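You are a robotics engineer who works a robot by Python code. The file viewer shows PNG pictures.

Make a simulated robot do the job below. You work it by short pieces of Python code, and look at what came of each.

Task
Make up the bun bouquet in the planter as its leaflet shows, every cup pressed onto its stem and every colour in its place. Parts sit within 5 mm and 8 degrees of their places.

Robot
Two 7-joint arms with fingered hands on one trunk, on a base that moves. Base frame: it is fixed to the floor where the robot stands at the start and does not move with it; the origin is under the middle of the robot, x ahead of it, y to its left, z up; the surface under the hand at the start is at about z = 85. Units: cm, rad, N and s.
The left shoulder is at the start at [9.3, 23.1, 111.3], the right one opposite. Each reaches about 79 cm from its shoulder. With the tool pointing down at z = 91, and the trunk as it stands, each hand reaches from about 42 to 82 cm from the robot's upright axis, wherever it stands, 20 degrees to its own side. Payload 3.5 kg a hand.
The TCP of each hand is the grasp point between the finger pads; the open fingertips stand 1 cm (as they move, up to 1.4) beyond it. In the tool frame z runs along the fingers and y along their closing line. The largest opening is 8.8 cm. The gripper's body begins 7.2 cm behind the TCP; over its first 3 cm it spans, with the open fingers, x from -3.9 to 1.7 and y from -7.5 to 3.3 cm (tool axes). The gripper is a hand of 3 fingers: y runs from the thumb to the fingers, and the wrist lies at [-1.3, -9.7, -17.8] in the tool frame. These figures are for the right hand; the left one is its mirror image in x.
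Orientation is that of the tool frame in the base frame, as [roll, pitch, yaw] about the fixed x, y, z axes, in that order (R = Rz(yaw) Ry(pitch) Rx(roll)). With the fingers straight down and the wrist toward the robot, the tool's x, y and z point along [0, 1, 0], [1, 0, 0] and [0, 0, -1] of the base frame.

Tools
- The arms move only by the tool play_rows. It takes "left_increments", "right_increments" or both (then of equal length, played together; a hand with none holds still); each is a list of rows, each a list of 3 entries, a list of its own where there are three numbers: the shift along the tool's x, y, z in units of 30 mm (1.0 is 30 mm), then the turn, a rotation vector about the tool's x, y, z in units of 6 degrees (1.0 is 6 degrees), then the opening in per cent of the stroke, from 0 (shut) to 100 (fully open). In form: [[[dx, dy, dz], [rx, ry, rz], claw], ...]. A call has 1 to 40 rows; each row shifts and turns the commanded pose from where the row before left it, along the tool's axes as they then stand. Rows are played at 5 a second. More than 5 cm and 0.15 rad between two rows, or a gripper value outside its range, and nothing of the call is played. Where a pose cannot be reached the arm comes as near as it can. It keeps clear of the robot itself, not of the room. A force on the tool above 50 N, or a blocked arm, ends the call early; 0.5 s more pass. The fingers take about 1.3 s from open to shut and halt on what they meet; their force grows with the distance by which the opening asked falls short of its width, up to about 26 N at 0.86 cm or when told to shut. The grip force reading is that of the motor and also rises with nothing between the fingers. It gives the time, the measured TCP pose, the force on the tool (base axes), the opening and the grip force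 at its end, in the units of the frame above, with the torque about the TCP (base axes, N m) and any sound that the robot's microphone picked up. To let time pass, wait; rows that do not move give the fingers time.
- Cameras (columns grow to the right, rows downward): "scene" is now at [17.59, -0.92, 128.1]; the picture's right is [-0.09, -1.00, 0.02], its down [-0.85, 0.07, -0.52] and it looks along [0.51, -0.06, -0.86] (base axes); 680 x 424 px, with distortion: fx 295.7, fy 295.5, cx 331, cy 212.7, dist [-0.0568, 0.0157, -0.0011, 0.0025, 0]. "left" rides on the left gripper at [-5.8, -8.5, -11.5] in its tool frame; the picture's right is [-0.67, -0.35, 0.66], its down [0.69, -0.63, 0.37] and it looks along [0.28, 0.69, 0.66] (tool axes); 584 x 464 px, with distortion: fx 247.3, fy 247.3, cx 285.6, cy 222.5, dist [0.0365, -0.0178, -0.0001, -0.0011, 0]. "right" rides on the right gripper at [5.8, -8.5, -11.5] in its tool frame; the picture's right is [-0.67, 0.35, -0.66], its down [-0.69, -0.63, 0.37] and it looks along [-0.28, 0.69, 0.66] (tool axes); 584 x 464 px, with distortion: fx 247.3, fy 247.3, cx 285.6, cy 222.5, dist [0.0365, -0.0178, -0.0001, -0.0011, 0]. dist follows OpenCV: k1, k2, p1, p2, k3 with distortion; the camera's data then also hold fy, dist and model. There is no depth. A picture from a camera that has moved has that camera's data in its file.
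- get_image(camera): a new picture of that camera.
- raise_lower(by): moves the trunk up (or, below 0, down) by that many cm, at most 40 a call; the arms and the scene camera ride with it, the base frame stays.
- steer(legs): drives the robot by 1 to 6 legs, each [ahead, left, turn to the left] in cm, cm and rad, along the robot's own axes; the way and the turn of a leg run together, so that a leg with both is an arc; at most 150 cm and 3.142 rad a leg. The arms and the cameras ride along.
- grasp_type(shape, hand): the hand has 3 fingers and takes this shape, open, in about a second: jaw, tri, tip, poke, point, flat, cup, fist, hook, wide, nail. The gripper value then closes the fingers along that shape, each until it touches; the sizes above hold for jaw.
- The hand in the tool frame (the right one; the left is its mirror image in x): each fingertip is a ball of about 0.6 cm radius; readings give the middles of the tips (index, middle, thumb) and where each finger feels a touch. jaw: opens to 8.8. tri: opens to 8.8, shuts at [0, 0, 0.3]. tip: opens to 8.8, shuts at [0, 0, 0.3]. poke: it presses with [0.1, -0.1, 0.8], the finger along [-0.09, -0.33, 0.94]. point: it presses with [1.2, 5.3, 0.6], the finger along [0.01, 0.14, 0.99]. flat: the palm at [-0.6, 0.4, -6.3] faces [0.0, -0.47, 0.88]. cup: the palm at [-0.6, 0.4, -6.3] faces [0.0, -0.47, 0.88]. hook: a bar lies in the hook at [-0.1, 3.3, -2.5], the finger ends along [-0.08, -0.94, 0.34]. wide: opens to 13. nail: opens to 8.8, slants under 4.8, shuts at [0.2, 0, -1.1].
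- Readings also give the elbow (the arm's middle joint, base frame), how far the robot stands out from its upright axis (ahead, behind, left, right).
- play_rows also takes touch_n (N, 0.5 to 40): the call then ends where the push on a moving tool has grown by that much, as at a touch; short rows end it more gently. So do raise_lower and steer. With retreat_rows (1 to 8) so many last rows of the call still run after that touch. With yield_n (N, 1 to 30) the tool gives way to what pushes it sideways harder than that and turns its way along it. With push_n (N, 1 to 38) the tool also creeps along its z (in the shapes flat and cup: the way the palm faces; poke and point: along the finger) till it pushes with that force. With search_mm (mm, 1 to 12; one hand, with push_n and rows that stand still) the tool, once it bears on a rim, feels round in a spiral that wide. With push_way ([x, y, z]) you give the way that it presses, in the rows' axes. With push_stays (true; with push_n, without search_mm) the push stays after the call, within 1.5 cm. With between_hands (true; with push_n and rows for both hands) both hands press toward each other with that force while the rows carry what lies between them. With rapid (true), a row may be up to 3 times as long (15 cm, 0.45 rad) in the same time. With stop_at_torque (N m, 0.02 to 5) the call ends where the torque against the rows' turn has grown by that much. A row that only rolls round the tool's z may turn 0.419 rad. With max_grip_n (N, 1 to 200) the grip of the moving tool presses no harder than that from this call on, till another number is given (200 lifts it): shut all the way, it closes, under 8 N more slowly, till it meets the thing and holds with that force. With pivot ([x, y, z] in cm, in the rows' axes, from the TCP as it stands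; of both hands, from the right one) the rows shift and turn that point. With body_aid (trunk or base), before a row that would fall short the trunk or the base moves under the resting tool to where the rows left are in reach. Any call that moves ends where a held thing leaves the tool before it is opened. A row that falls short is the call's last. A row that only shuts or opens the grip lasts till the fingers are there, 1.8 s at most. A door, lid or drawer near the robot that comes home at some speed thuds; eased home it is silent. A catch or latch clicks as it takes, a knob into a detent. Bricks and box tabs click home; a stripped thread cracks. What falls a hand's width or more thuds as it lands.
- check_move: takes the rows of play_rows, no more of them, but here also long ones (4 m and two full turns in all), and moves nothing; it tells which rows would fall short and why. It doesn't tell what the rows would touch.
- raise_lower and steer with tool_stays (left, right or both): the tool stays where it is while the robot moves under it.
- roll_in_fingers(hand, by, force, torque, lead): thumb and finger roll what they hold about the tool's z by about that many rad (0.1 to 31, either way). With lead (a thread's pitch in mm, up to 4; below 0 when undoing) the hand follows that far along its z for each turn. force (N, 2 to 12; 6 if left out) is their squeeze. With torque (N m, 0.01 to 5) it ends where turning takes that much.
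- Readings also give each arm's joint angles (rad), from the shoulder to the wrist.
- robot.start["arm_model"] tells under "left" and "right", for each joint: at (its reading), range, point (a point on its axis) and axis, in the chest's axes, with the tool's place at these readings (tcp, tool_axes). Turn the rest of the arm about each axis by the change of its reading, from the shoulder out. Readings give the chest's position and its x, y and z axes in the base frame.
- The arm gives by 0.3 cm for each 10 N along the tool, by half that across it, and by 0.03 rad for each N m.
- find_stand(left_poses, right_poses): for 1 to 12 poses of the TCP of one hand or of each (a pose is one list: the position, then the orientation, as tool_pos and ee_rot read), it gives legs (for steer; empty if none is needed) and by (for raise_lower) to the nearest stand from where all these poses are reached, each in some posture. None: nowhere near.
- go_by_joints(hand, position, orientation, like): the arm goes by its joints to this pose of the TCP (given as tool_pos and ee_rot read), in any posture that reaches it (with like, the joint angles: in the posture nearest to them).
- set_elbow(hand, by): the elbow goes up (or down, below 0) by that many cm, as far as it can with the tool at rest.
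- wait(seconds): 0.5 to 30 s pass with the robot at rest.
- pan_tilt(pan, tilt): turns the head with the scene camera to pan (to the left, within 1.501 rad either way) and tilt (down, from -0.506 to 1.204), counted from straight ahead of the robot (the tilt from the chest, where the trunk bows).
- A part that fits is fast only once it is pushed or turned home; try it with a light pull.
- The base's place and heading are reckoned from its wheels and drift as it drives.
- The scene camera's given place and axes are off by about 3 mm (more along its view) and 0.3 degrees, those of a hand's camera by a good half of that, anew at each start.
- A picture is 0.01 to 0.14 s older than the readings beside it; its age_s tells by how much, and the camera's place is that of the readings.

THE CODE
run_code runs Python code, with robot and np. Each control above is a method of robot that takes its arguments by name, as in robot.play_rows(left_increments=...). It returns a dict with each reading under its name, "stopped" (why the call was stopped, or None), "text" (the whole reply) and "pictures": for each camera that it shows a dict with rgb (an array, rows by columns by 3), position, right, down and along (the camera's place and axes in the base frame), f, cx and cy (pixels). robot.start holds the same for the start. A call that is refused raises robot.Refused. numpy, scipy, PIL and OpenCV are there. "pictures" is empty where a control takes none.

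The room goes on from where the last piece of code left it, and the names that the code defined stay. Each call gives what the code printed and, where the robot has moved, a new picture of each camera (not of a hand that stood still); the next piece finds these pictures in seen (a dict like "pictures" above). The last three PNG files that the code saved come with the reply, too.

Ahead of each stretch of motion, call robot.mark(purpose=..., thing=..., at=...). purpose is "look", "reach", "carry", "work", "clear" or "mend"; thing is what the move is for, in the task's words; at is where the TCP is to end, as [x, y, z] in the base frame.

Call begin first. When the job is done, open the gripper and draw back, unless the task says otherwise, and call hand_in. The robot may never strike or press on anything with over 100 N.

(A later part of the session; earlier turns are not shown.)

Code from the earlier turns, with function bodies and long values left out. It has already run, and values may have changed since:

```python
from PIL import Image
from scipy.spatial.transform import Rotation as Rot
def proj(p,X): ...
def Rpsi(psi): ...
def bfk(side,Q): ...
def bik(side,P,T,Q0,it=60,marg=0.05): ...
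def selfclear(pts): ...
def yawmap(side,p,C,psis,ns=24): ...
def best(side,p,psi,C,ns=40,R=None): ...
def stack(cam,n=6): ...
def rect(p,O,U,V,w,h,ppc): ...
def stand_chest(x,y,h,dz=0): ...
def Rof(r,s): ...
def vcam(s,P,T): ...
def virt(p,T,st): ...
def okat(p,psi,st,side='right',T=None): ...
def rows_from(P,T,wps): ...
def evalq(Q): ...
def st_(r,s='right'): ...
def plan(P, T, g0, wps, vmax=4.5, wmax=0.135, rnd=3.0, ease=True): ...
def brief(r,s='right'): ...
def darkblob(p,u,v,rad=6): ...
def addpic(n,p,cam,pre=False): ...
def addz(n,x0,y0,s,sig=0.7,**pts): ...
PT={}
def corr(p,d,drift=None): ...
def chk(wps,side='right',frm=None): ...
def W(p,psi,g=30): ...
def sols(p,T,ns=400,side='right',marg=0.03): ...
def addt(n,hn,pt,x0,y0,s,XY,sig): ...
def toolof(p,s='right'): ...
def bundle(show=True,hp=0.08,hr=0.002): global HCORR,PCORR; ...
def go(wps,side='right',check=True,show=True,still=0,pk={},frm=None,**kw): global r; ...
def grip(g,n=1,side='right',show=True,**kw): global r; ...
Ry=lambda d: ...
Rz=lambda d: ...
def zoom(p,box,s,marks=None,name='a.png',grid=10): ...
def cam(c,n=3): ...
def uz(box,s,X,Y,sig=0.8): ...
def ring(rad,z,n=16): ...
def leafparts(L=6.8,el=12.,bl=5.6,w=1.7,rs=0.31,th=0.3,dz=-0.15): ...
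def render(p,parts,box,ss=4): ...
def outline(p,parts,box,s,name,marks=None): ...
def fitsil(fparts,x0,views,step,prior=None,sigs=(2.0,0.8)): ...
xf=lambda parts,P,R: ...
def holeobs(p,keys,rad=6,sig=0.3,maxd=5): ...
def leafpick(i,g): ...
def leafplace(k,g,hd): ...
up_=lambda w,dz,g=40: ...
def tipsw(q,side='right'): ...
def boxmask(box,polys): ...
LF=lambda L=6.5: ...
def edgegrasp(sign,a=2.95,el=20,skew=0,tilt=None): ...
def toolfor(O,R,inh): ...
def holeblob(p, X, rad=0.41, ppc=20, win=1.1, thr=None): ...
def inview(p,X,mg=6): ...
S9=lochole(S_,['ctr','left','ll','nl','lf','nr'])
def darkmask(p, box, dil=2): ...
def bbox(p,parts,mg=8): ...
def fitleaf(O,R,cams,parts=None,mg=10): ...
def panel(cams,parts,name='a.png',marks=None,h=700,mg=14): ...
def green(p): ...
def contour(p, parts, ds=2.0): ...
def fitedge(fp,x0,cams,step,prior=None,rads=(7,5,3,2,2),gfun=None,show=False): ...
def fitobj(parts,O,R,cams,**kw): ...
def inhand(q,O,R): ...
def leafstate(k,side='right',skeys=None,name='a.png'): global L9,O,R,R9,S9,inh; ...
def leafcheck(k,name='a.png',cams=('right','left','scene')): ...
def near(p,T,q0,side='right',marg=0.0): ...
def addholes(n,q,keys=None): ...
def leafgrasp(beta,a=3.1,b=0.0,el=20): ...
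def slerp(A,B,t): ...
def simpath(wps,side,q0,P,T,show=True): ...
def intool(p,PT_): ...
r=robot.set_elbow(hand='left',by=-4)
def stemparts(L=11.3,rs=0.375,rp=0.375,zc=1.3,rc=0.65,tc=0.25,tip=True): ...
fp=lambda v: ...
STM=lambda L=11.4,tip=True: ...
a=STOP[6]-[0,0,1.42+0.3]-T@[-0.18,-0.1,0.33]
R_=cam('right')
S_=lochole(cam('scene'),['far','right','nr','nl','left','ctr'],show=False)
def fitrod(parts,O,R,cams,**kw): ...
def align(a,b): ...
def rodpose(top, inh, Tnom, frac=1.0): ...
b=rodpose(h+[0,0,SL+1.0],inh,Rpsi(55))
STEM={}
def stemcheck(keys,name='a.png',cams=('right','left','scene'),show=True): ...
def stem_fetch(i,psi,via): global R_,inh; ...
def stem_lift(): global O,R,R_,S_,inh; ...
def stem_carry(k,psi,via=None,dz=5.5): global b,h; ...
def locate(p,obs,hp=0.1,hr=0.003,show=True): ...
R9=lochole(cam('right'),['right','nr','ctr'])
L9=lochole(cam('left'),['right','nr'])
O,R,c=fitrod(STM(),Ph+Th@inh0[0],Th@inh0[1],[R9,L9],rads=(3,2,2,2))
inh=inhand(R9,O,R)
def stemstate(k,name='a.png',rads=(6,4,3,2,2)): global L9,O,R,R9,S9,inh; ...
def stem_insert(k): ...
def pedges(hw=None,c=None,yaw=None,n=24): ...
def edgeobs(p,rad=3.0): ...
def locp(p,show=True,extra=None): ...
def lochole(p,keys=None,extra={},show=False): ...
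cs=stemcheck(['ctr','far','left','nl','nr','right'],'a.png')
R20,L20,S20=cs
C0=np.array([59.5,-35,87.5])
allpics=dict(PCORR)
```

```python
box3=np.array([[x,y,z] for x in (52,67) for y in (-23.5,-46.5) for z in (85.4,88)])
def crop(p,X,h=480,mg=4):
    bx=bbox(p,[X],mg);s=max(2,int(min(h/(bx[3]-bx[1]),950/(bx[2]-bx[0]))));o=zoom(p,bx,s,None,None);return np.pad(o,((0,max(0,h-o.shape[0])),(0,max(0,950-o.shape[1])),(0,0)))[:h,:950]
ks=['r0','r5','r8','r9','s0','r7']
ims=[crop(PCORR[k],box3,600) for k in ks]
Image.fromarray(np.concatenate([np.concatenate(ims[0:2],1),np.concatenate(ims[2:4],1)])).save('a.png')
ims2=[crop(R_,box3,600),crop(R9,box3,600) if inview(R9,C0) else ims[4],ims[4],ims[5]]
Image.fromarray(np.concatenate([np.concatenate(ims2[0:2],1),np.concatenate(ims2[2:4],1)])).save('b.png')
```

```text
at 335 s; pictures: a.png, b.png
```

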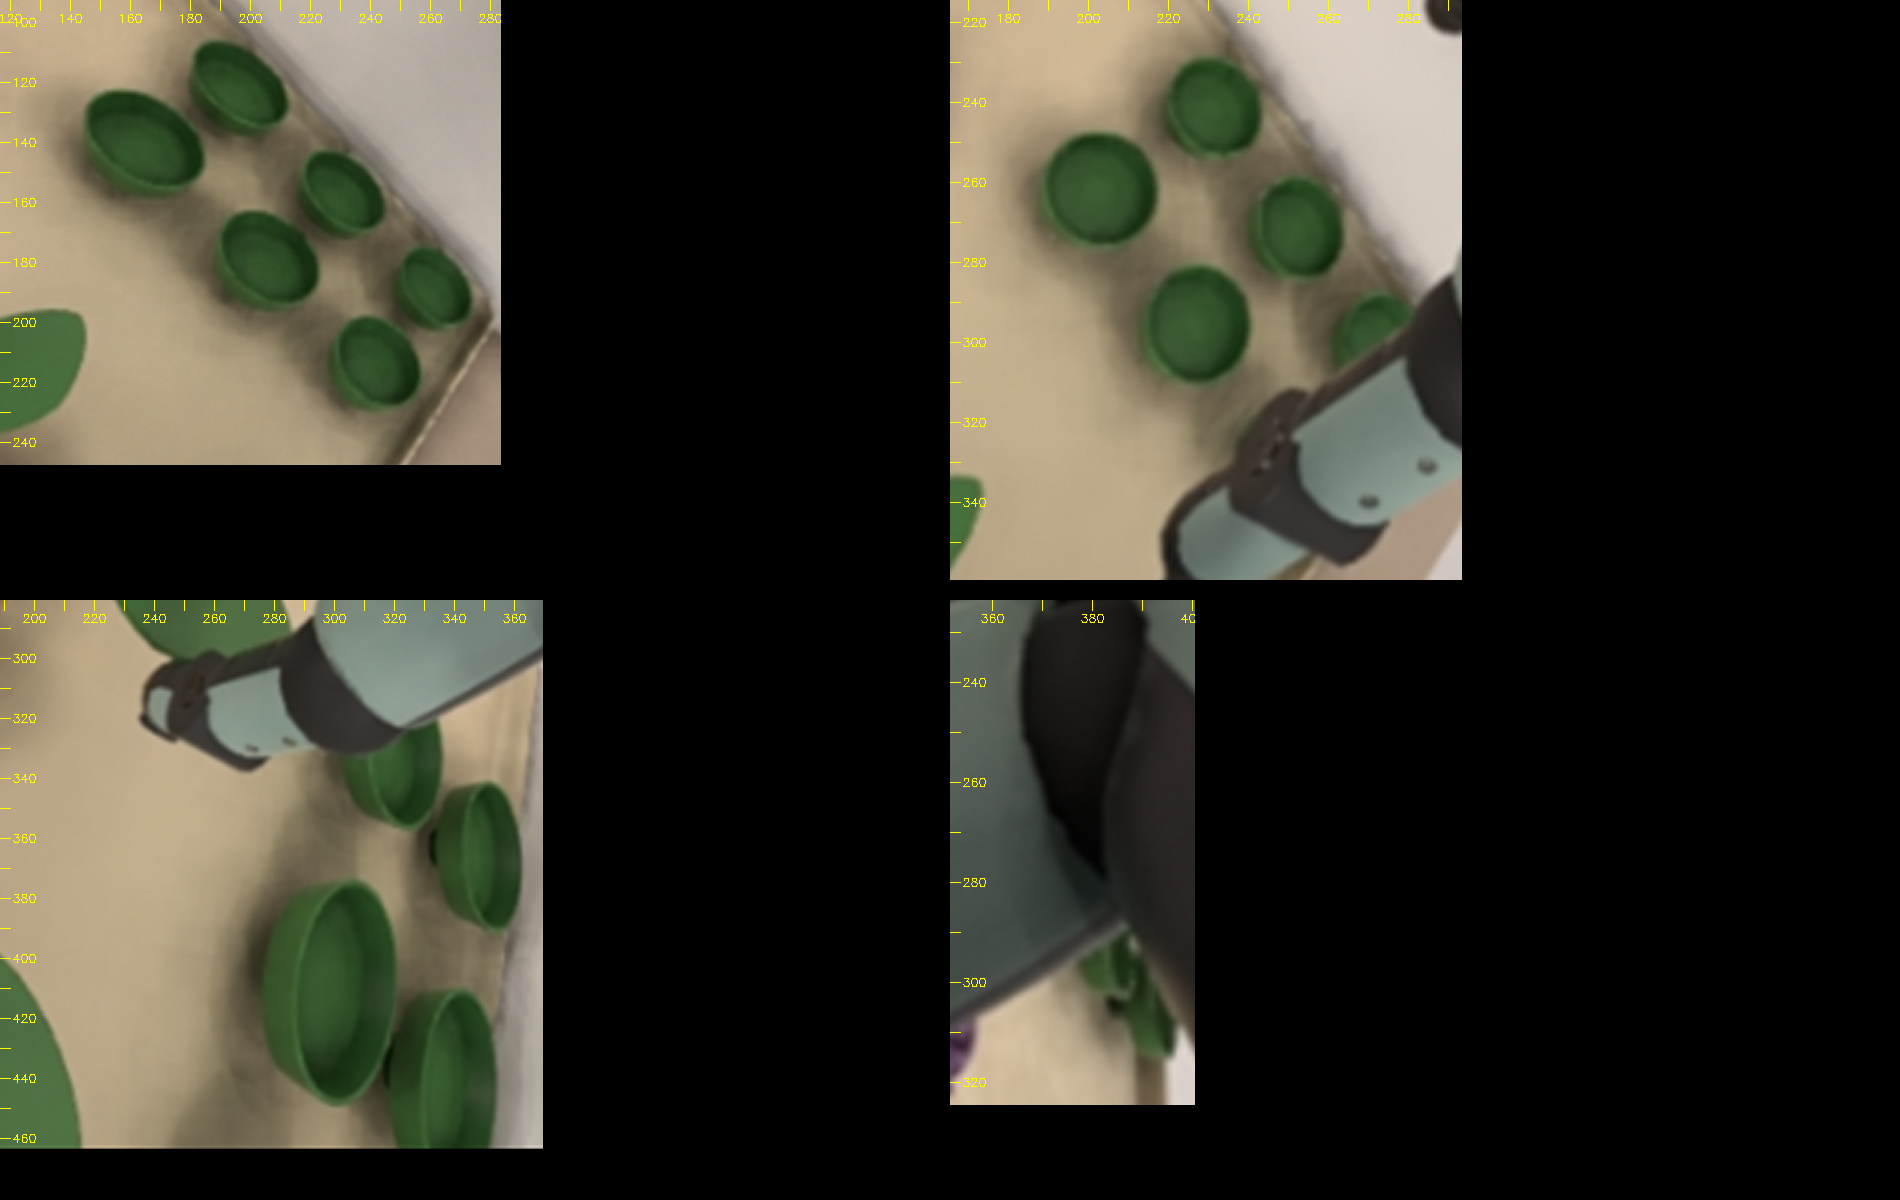

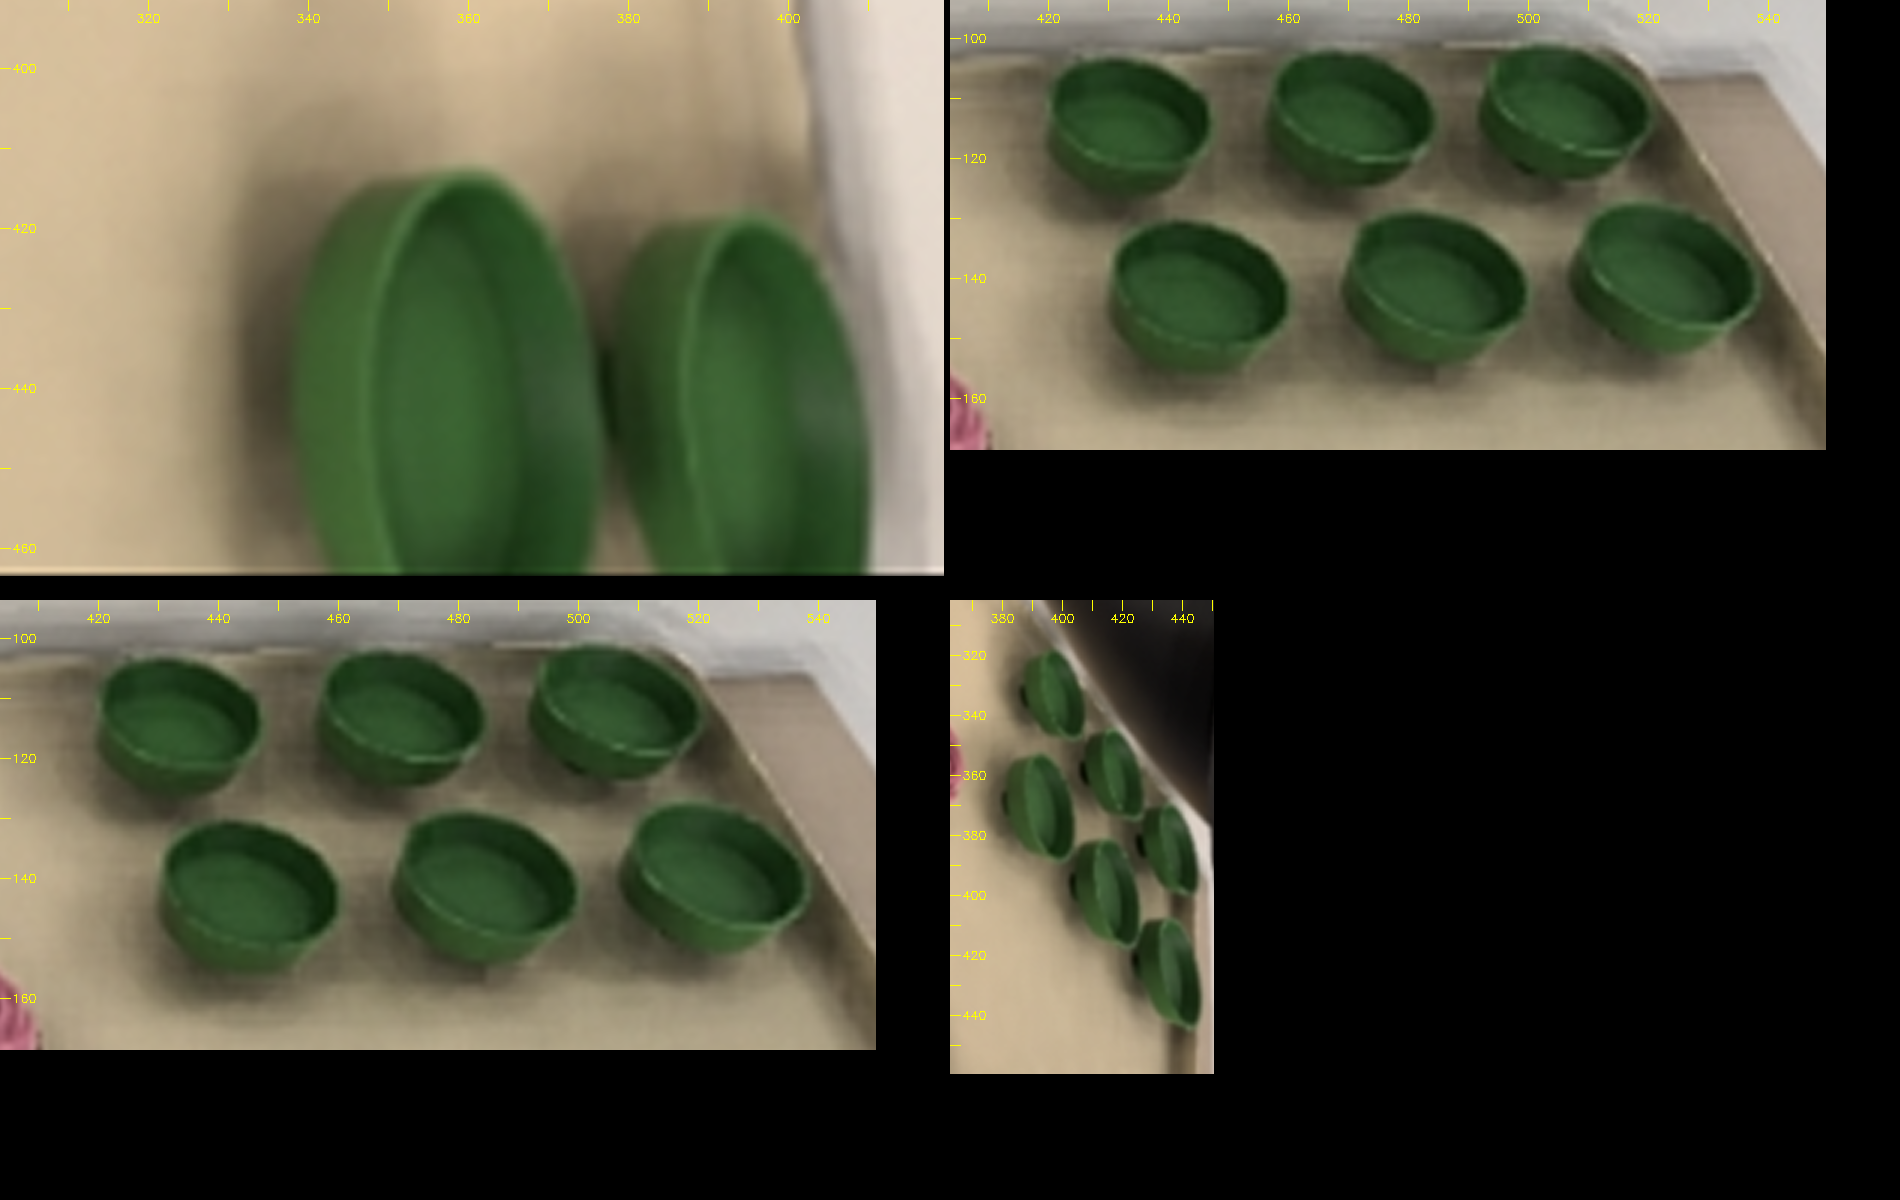

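```python
def cupparts(rt=2.8,rb=2.45,hw=1.35,rf=0.7,hf=2.45,foot=True):
    # origin: centre of the rim, z up
    ps=[np.concatenate([ring(rt,0,40),ring(rb,-hw,40)])]
    if foot: ps.append(np.concatenate([ring(rf,-hw),ring(rf,-hf)]))
    return ps
G0=np.array([[x,y] for x in (55.5,63.5) for y in (-26.9,-34.9,-42.9)])
cams=[PCORR[k] for k in ('r0','r2','r5','s0','s5','r7','r8','l4')]
def fp(v):
    ps=[]
    for i in range(6): ps+=xf(cupparts(v[13],v[14],v[15],foot=False),np.array([v[2*i],v[2*i+1],v[12]]),np.eye(3))
    return ps
x0=np.concatenate([G0.ravel(),[87.85,2.8,2.45,1.35]])
v,c=fitedge(fp,x0,cams[:6],[.03]*16,rads=(4,3,2,2));print(v[:12].reshape(6,2),v[12:],c)
CUP0=[np.array([v[2*i],v[2*i+1],v[12]]) for i in range(6)];CS=v[13:].copy()
ps=sum([xf(cupparts(*CS,hf=v[12]-85.45),c_,np.eye(3)) for c_ in CUP0],[])
panel([cams[0],cams[3]],ps,'a.png');panel([cams[5],R_,cams[6]],ps,'b.png',h=900)
```

```text
[[ 55.42 -27.2 ]
 [ 55.41 -35.19]
 [ 55.38 -43.13]
 [ 63.41 -27.19]
 [ 63.4  -35.21]
 [ 63.37 -43.13]] [88.24  2.73  2.41  1.66] ([246, 220, 174, 226, 184, 211], 0.22)
at 335 s; pictures: a.png, b.png
```

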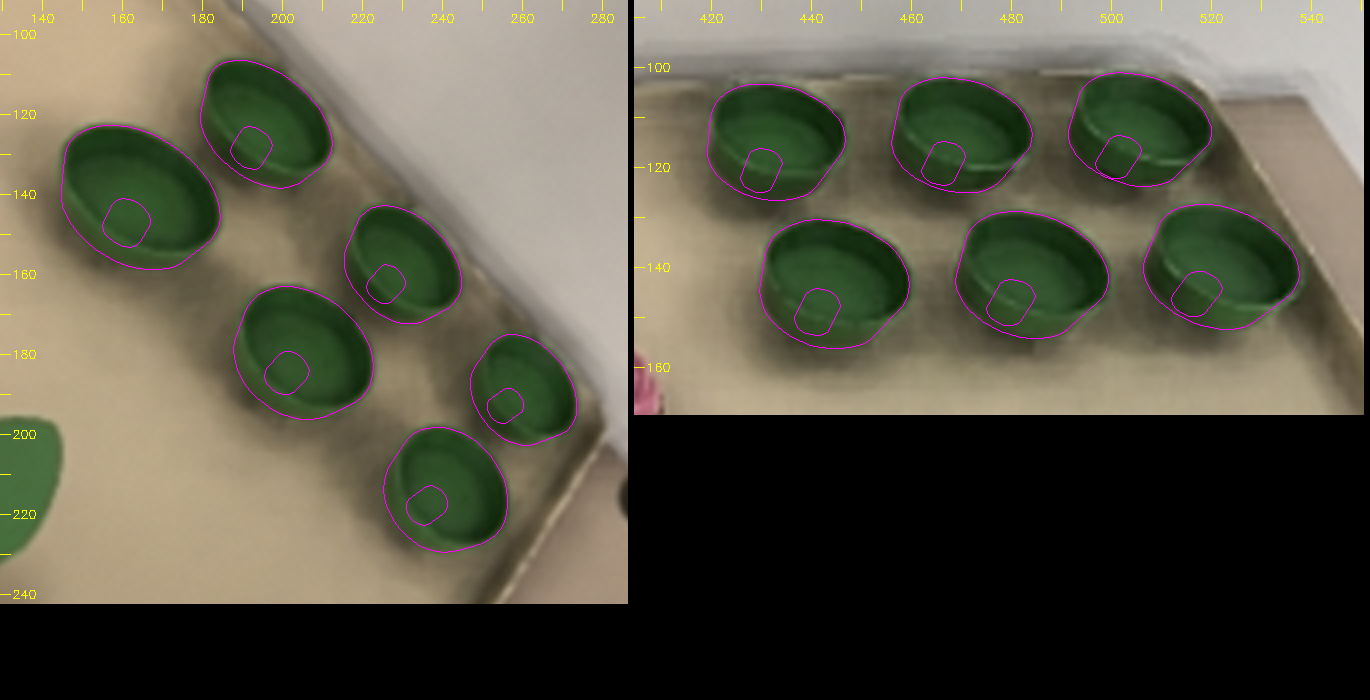

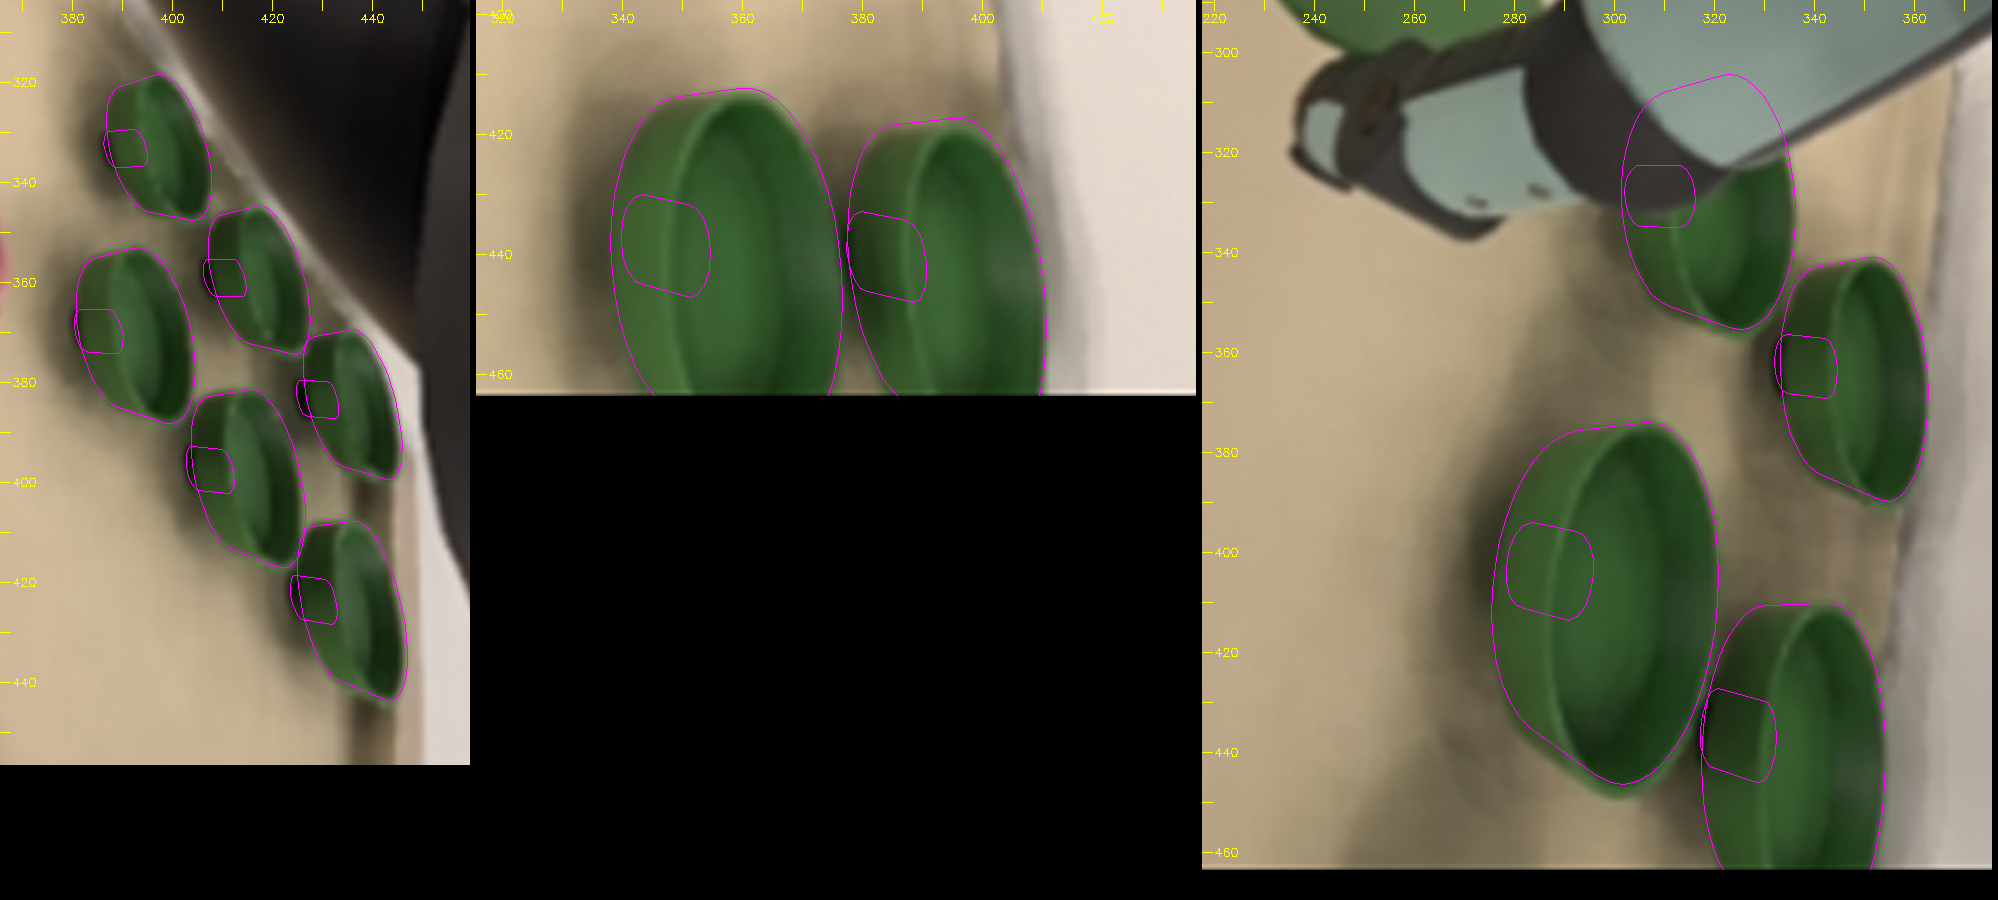

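```python
for i,c_ in enumerate(CUP0):
    out=[]
    for psi in (60,45,30,15,0,-30,-45):
        t=chk([W((42,5,108),55,80),W(c_+[0,0,7],psi,80),W(c_+[0,0,-0.4],psi,80)]);out.append((psi,'ok' if 'every row is in reach' in t else 'NO'))
    print(i,c_,out)
```

```text
0 [ 55.42 -27.2   88.24] [(60, 'ok'), (45, 'ok'), (30, 'ok'), (15, 'ok'), (0, 'ok'), (-30, 'ok'), (-45, 'ok')]
1 [ 55.41 -35.19  88.24] [(60, 'ok'), (45, 'ok'), (30, 'ok'), (15, 'ok'), (0, 'ok'), (-30, 'ok'), (-45, 'ok')]
2 [ 55.38 -43.13  88.24] [(60, 'NO'), (45, 'ok'), (30, 'ok'), (15, 'ok'), (0, 'ok'), (-30, 'ok'), (-45, 'ok')]
3 [ 63.41 -27.19  88.24] [(60, 'ok'), (45, 'ok'), (30, 'ok'), (15, 'ok'), (0, 'ok'), (-30, 'ok'), (-45, 'ok')]
4 [ 63.4  -35.21  88.24] [(60, 'NO'), (45, 'NO'), (30, 'ok'), (15, 'ok'), (0, 'ok'), (-30, 'ok'), (-45, 'ok')]
5 [ 63.37 -43.13  88.24] [(60, 'NO'), (45, 'NO'), (30, 'NO'), (15, 'ok'), (0, 'ok'), (-30, 'ok'), (-45, 'ok')]
at 343 s; pictures: scene
```

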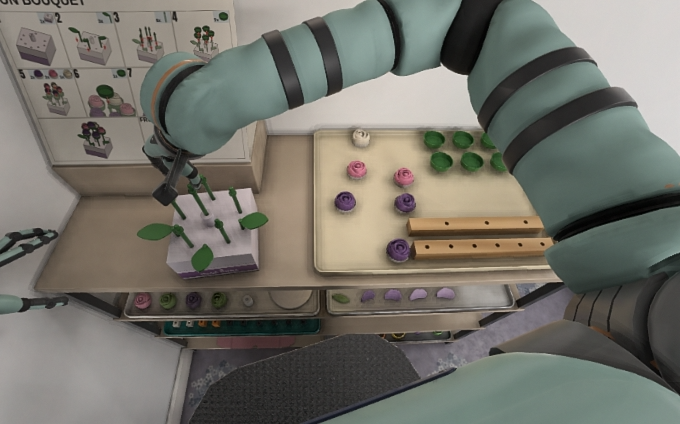

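```python
CH=2.8
CUPP=lambda foot=True:cupparts(2.73,2.41,1.66,0.75,CH,foot)
def cup_hover(i,T,via,dz=3.2,g=80):
    global R_,a,CUPm
    gofs=lambda c:c-[0,0,0.7]-T@[-0.12,0,0.3]
    a=gofs(CUP0[i]);robot.mark(purpose='reach',thing='cup',at=a.tolist())
    go(via+[(a+[0,0,dz+4],T,g),(a+[0,0,dz],T,g)],pk=dict(rnd=7),still=1)
    R_=cam('right',2)
    v,c=fitedge(lambda v:xf(CUPP(False),CUP0[i]+[v[0],v[1],0],np.eye(3)),[0,0],[R_],[.03,.03],rads=(6,4,2,2));print('cup seen off by',v,c)
    CUPm=CUP0[i]+[v[0],v[1],0];a=gofs(CUPm)
    panel([R_],xf(CUPP(),CUPm,np.eye(3)),marks=[(tipsw(R_),(0,255,255))],mg=70);print('tips',r['right_fingertips'])
    return v,c
cup_hover(0,Rpsi(45),[W((37,14,109),55,50),W((49,-14,101),48,80)])
```

```text
t 347.4 | tool_pos=[55.29, -26.83, 90.9] ee_rot=[3.136, -0.001, 2.359] force=[0.3, 0.3, -0.5] wrist_torque=[0.04, -0.02, -0.01] opening=7.23 finger_force=0.0 joint angles=[0.927, 1.461, -1.295, 1.428, 2.281, -0.602, -0.552] elbow=[24.75, -42.42, 121.82]
   ! right joints allow a turn about the tool's z of: [0.175, -1.222]
cup seen off by [ 0.03 -0.15] ([58], 0.22)
tips [[0.47, 4.13, 0.21], [-0.98, 4.13, 0.39], [0.04, -4.15, 0.24]]
at 348 s; pictures: scene, right, a.png
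```

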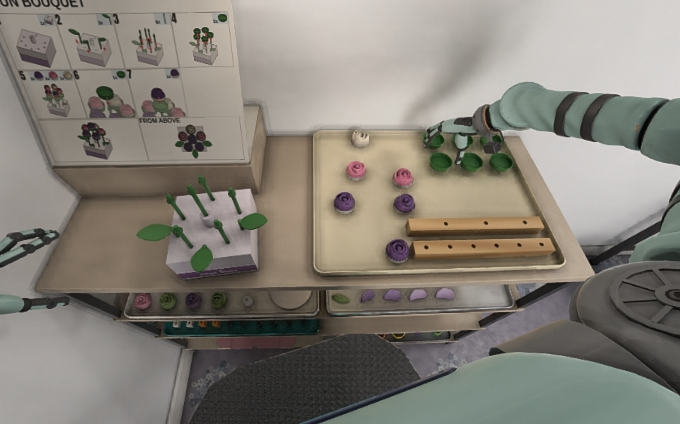

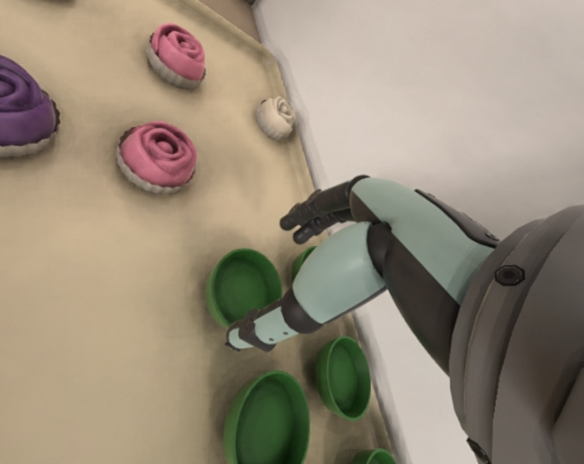

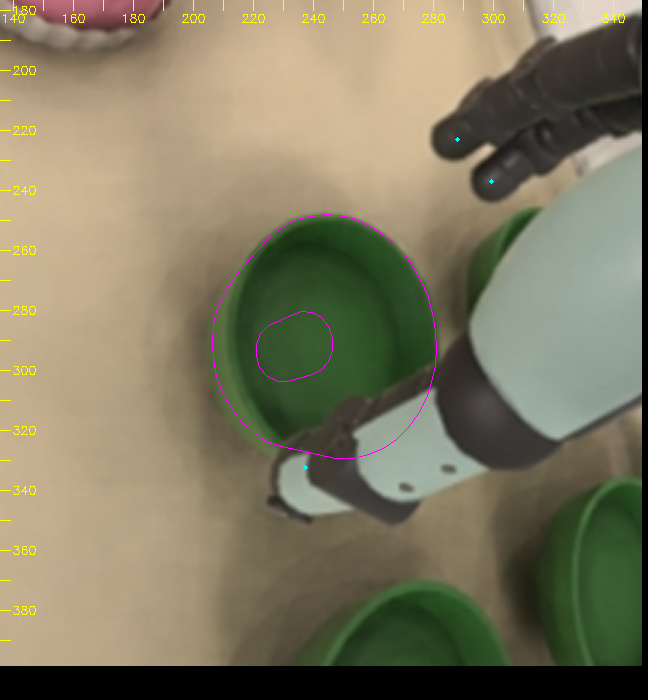

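```python
RC0=R_
def fp(v):
    ps=[]
    for j,i in enumerate((0,1,4)): ps+=xf(cupparts(v[3],v[4],v[5],foot=False),CUP0[i]+[v[0],v[1],v[2]],np.eye(3))
    return ps
v,c=fitedge(fp,[0,-0.15,0,2.73,2.41,1.66],[R_],[.03]*6,rads=(6,5,4,3,2,2));print(v,c)
o1=outline(R_,fp(v),(195,235,385,464),5,None);o2=zoom(R_,(195,235,385,464),5,None,None)
Image.fromarray(np.concatenate([o1,np.clip(o2*1.6,0,255).astype(np.uint8)],1)).save('a.png')
```

```text
[-0.07 -0.28  0.04  2.83  2.52  1.46] ([168], 0.11)
at 348 s; pictures: a.png
```

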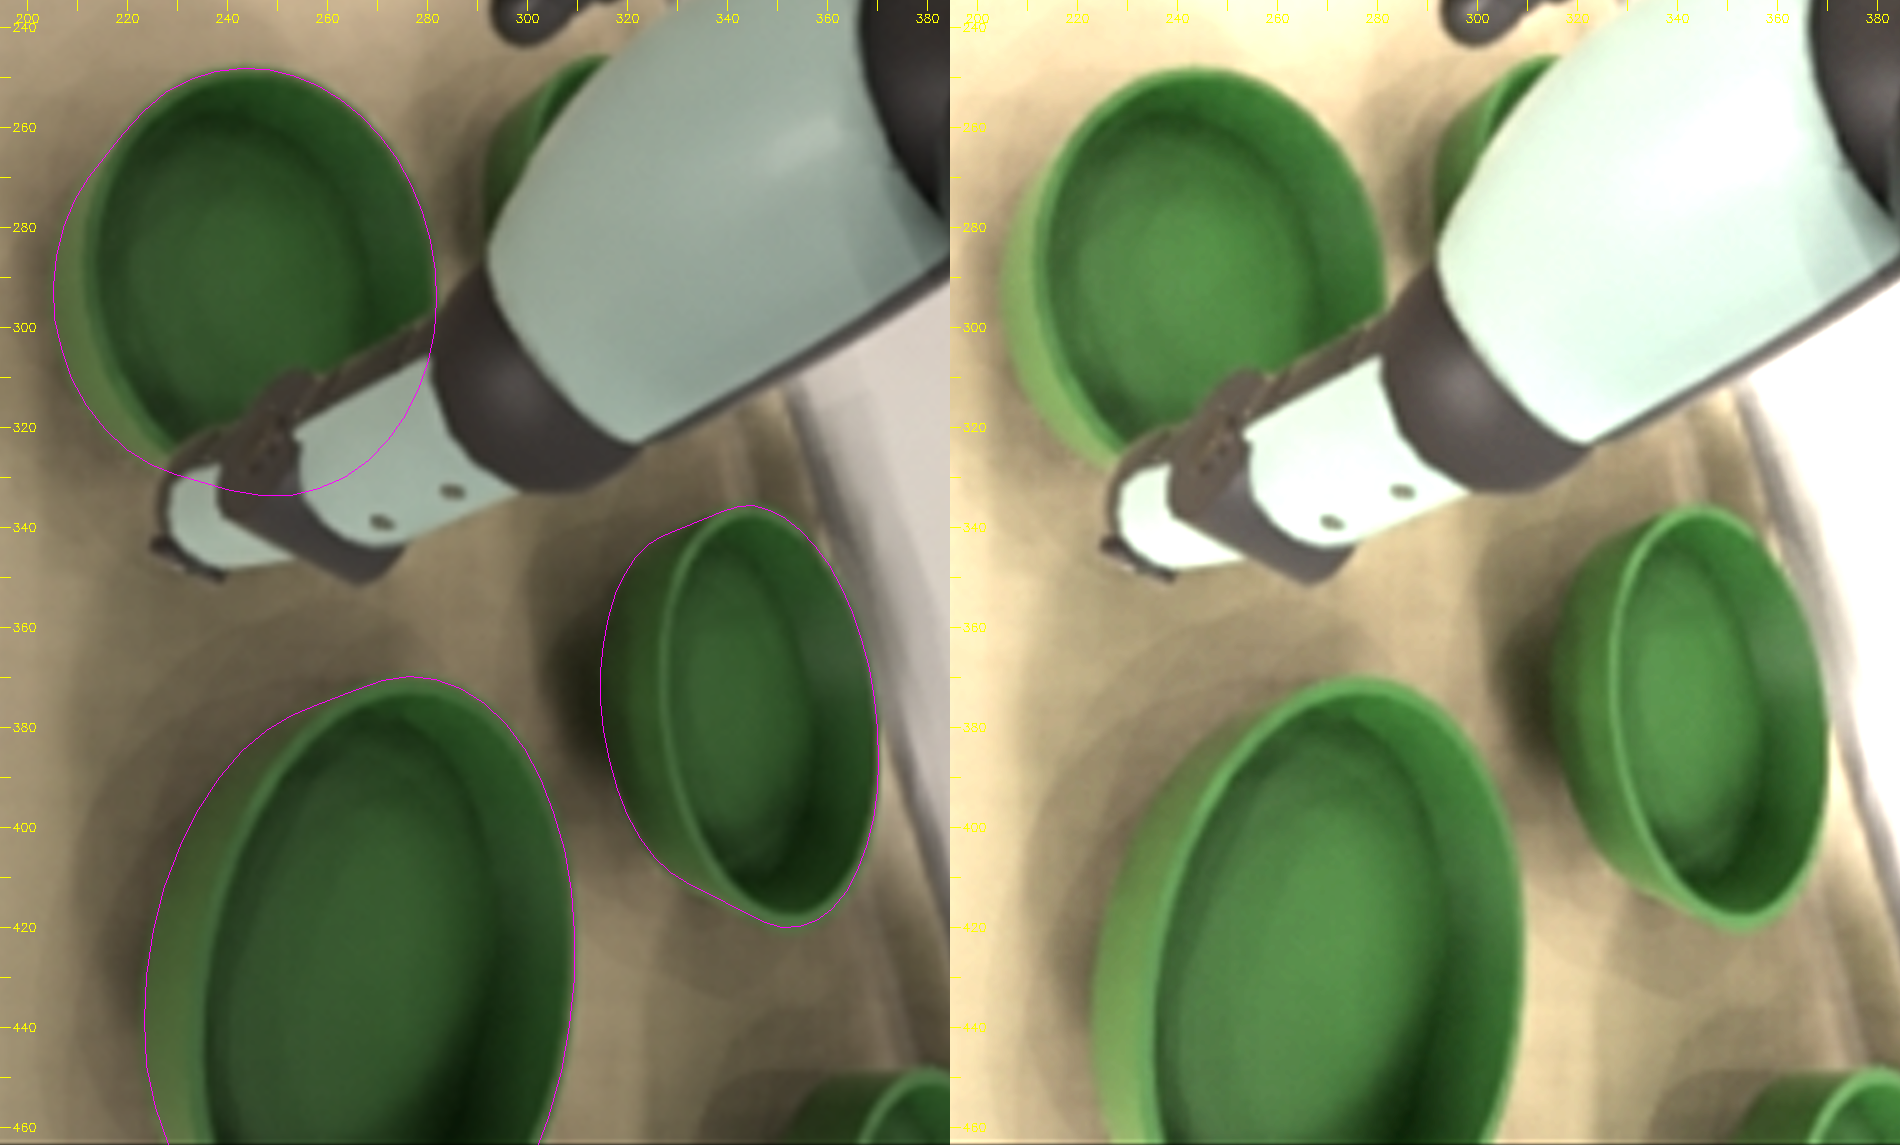

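```python
CSH=[2.83,2.52,1.46,0.75,2.8]
CUPP=lambda foot=True:cupparts(*CSH,foot)
for c_ in CUP0: c_[2]=88.28
CUPm=CUP0[0]+[v[0],v[1],0];T=Rpsi(45)
a=CUPm-[0,0,0.7]-T@[-0.12,0,0.3]
go([(a,T,74)],frm=R_['tool'],pk=dict(vmax=1.4),check=False,show=False)
grip(50,2,max_grip_n=7)
robot.mark(purpose='carry',thing='cup',at=(PT['Hright']+[0,0,8.3]).tolist())
def cup_lift():
    global R_,S_,inh,O,R
    P,T=st_(r);go([(P+[0,0,4.0],T,50)],pk=dict(vmax=1.4),still=1,check=False)
    R_=cam('right',2);S_=locp(cam('scene',3),False);Ph,Th=R_['tool']
    O,R,c=fitrod(CUPP(False),Ph+Th@[-0.12,0,-0.4],np.eye(3),[R_,S_],rads=(6,4,3,2,2));inh=inhand(R_,O,R);print('in hand',inh[0],inh[1][:,2],c)
    panel([R_,S_],xf(CUPP(),O,R),marks=[(tipsw(R_),(0,255,255))],mg=25)
cup_lift()
```

```text
t 352.6 | tool_pos=[55.33, -27.55, 87.72] ee_rot=[-3.139, -0.008, 2.358] force=[0.1, 0.5, 0.3] wrist_torque=[0.0, 0.01, 0.0] opening=4.73 finger_force=7.0 joint angles=[0.857, 1.398, -1.258, 1.346, 2.316, -0.595, -0.639] elbow=[24.95, -41.53, 119.74]
    right_touch: [[0.43, 2.53, 0.33], [-0.62, 2.5, 0.2], [-0.03, -2.78, 0.07]]
   ! right joints allow a turn about the tool's z of: [0.175, -1.047]
   tips [[0.48, 2.94, 0.29], [-0.86, 2.92, 0.37], [0.07, -3.16, 0.19]]
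t 354.3 | tool_pos=[55.46, -27.54, 91.83] ee_rot=[-3.139, -0.008, 2.358] force=[0.0, 0.4, 0.3] wrist_torque=[-0.01, 0.01, -0.01] opening=4.73 finger_force=7.3 joint angles=[0.915, 1.471, -1.255, 1.414, 2.3, -0.654, -0.546] elbow=[24.24, -42.67, 121.65]
    right_touch: [[0.51, 2.54, 0.26], [-0.71, 2.53, 0.23], [-0.04, -2.81, 0.13]]
   ! right joints allow a turn about the tool's z of: [0.175, -1.222]
in hand [-0.02  0.06 -0.33] [-0.02 -0.04 -1.  ] ([69, 22], 0.15)
at 355 s; pictures: scene, right, a.png
```

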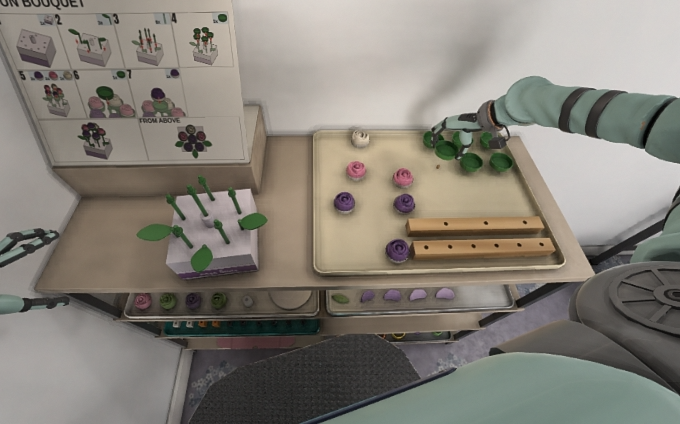

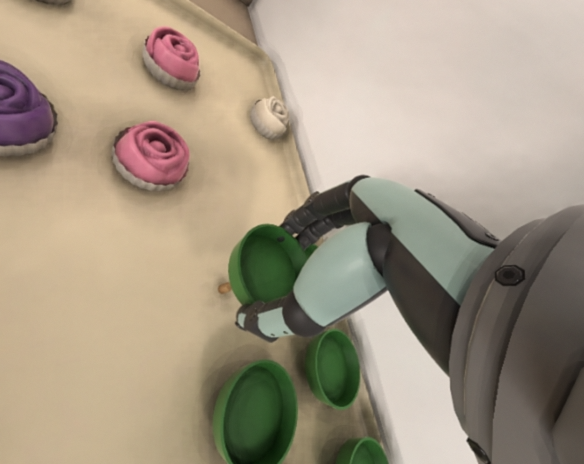

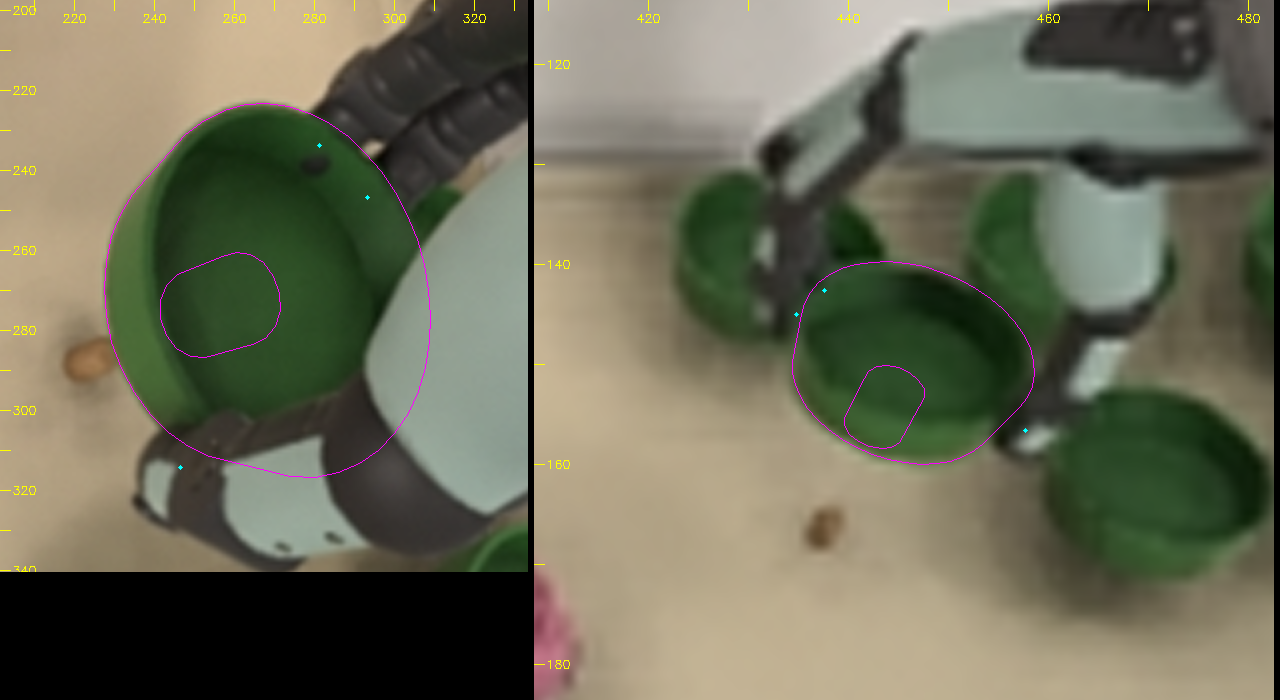

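```python
def cupstate(k,name='a.png',rads=(6,4,3,2,2),stem=True,useS=True):
    global R9,L9,S9,O,R,inh
    R9=locp(cam('right'),False);L9=locp(cam('left'),False);S9=locp(cam('scene'),False)
    Ph,Th=R9['tool'];cams=[R9,L9,S9]
    O,R,c=fitrod(CUPP(False),Ph+Th@inh[0],Th@inh[1],cams if useS else cams[:2],rads=rads);inh=inhand(R9,O,R)
    So,Sr=STEM[k];F=O-CSH[4]*R[:,2]
    print('rim-stemtop',O-So,'foot-stemtop',F-So,'tilt %.1f'%np.degrees(np.arccos(R[2,2])),c,'marks',R9['n'],L9['n'],S9['n'],'in hand',inh[0],inh[1][:,2])
    panel(cams,xf(CUPP(),O,R)+xf(STM(7.1,False),So,Sr),name,mg=8)
def cup_carry(k,T,via,dz=3.0,gap=0.8):
    global b
    b=rodpose(STEM[k][0]+[0,0,CSH[4]+gap],inh,T)
    go(via+[up_(b,dz,50),up_(b,0,50)],pk=dict(rnd=6,vmax=3.6),still=2)
    cupstate(k)
P,T=st_(r)
cup_carry('right',Rpsi(45),[(P+[-2,3,5],T,50),W((43,4,106),45,50)])
```

```text
t 362.0 | tool_pos=[37.63, 19.04, 103.6] ee_rot=[-3.108, 0.023, 2.353] force=[0.5, 0.7, -0.1] wrist_torque=[0.01, 0.03, 0.01] opening=4.67 finger_force=6.4 joint angles=[1.688, 0.634, -1.466, 1.88, 1.429, -1.337, 1.616] elbow=[36.03, -16.03, 127.54]
    right_touch: [[0.47, 2.59, 0.22], [-0.57, 2.54, 0.27], [-0.02, -2.7, 0.27]]
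   ! right joints allow a turn about the tool's z of: [1.396, -2.269]
rim-stemtop [-0.07  0.11  3.83] foot-stemtop [-0.21  0.04  1.03] tilt 3.1 ([59, 55, 30], 0.14) marks [4, 15, 13, 15] [11, 16, 12, 7] [7, 9, 17, 10] in hand [ 0.03 -0.02 -0.58] [-0.04  0.02 -1.  ]
at 364 s; pictures: scene, right, a.png
```

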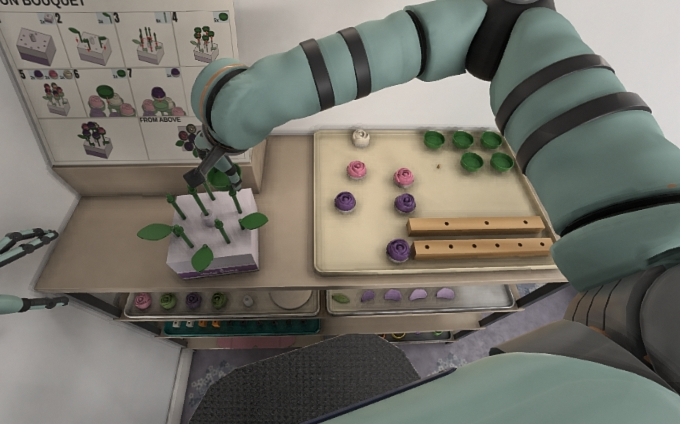

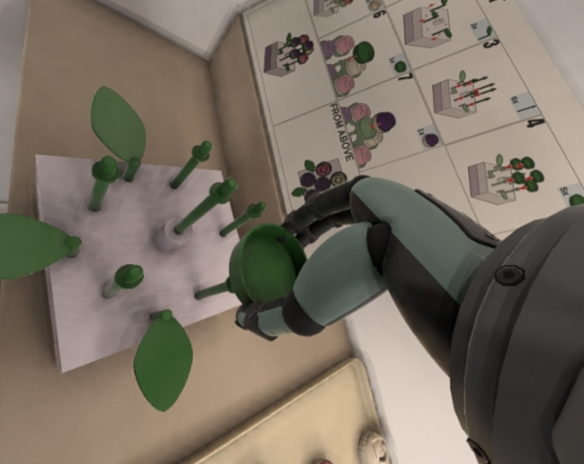

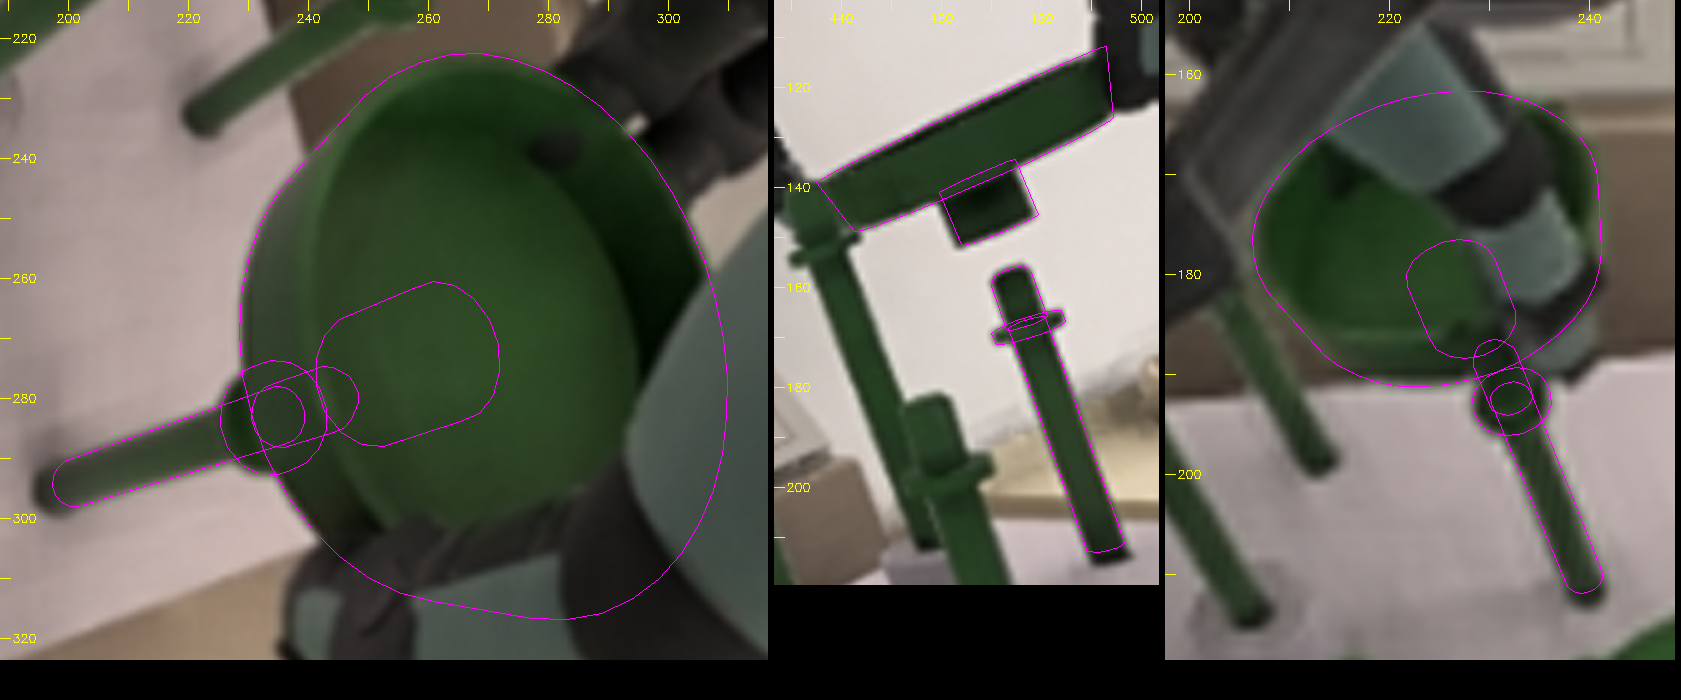

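```python
def cupparts(rt,rb,hw,rf,hf,hc,foot=True):
    ps=[np.concatenate([ring(rt,0,40),ring(rb,-hw,40),ring(rf,-hc,16)])]
    if foot: ps.append(np.concatenate([ring(rf,-hc),ring(rf,-hf)]))
    return ps
O0,R0=O.copy(),R.copy()
fp=lambda v:xf(cupparts(*v[5:11]),O0+v[:3],Rot.from_rotvec([v[3],v[4],0]).as_matrix()@R0)
v,c=fitedge(fp,[0,0,0,0,0,2.83,2.52,1.46,0.75,2.8,1.6],[R9,L9,S9],[.03]*3+[.005]*2+[.03]*6,rads=(4,3,2,2,2));print(v,c)
O=O0+v[:3];R=Rot.from_rotvec([v[3],v[4],0]).as_matrix()@R0;print(O-STEM['right'][0],R[:,2],inhand(R9,O,R)[0],inhand(R9,O,R)[1][:,2])
bx=(425,100,510,180);o1=outline(L9,fp(v),bx,10,None);o2=zoom(L9,bx,10,None,None)
Image.fromarray(np.concatenate([o1,np.clip(o2*1.15,0,255).astype(np.uint8)],1)).save('a.png');print(L9['position'])
```

```text
[ 0.04  0.05 -0.04 -0.   -0.02  2.78  2.56  1.39  0.77  2.76  1.54] ([60, 70, 31], 0.14)
[-0.04  0.15  3.79] [0.03 0.03 1.  ] [ 0.04  0.04 -0.55] [-0.03  0.01 -1.  ]
[  7.85  41.2  106.31]
at 364 s; pictures: a.png
```

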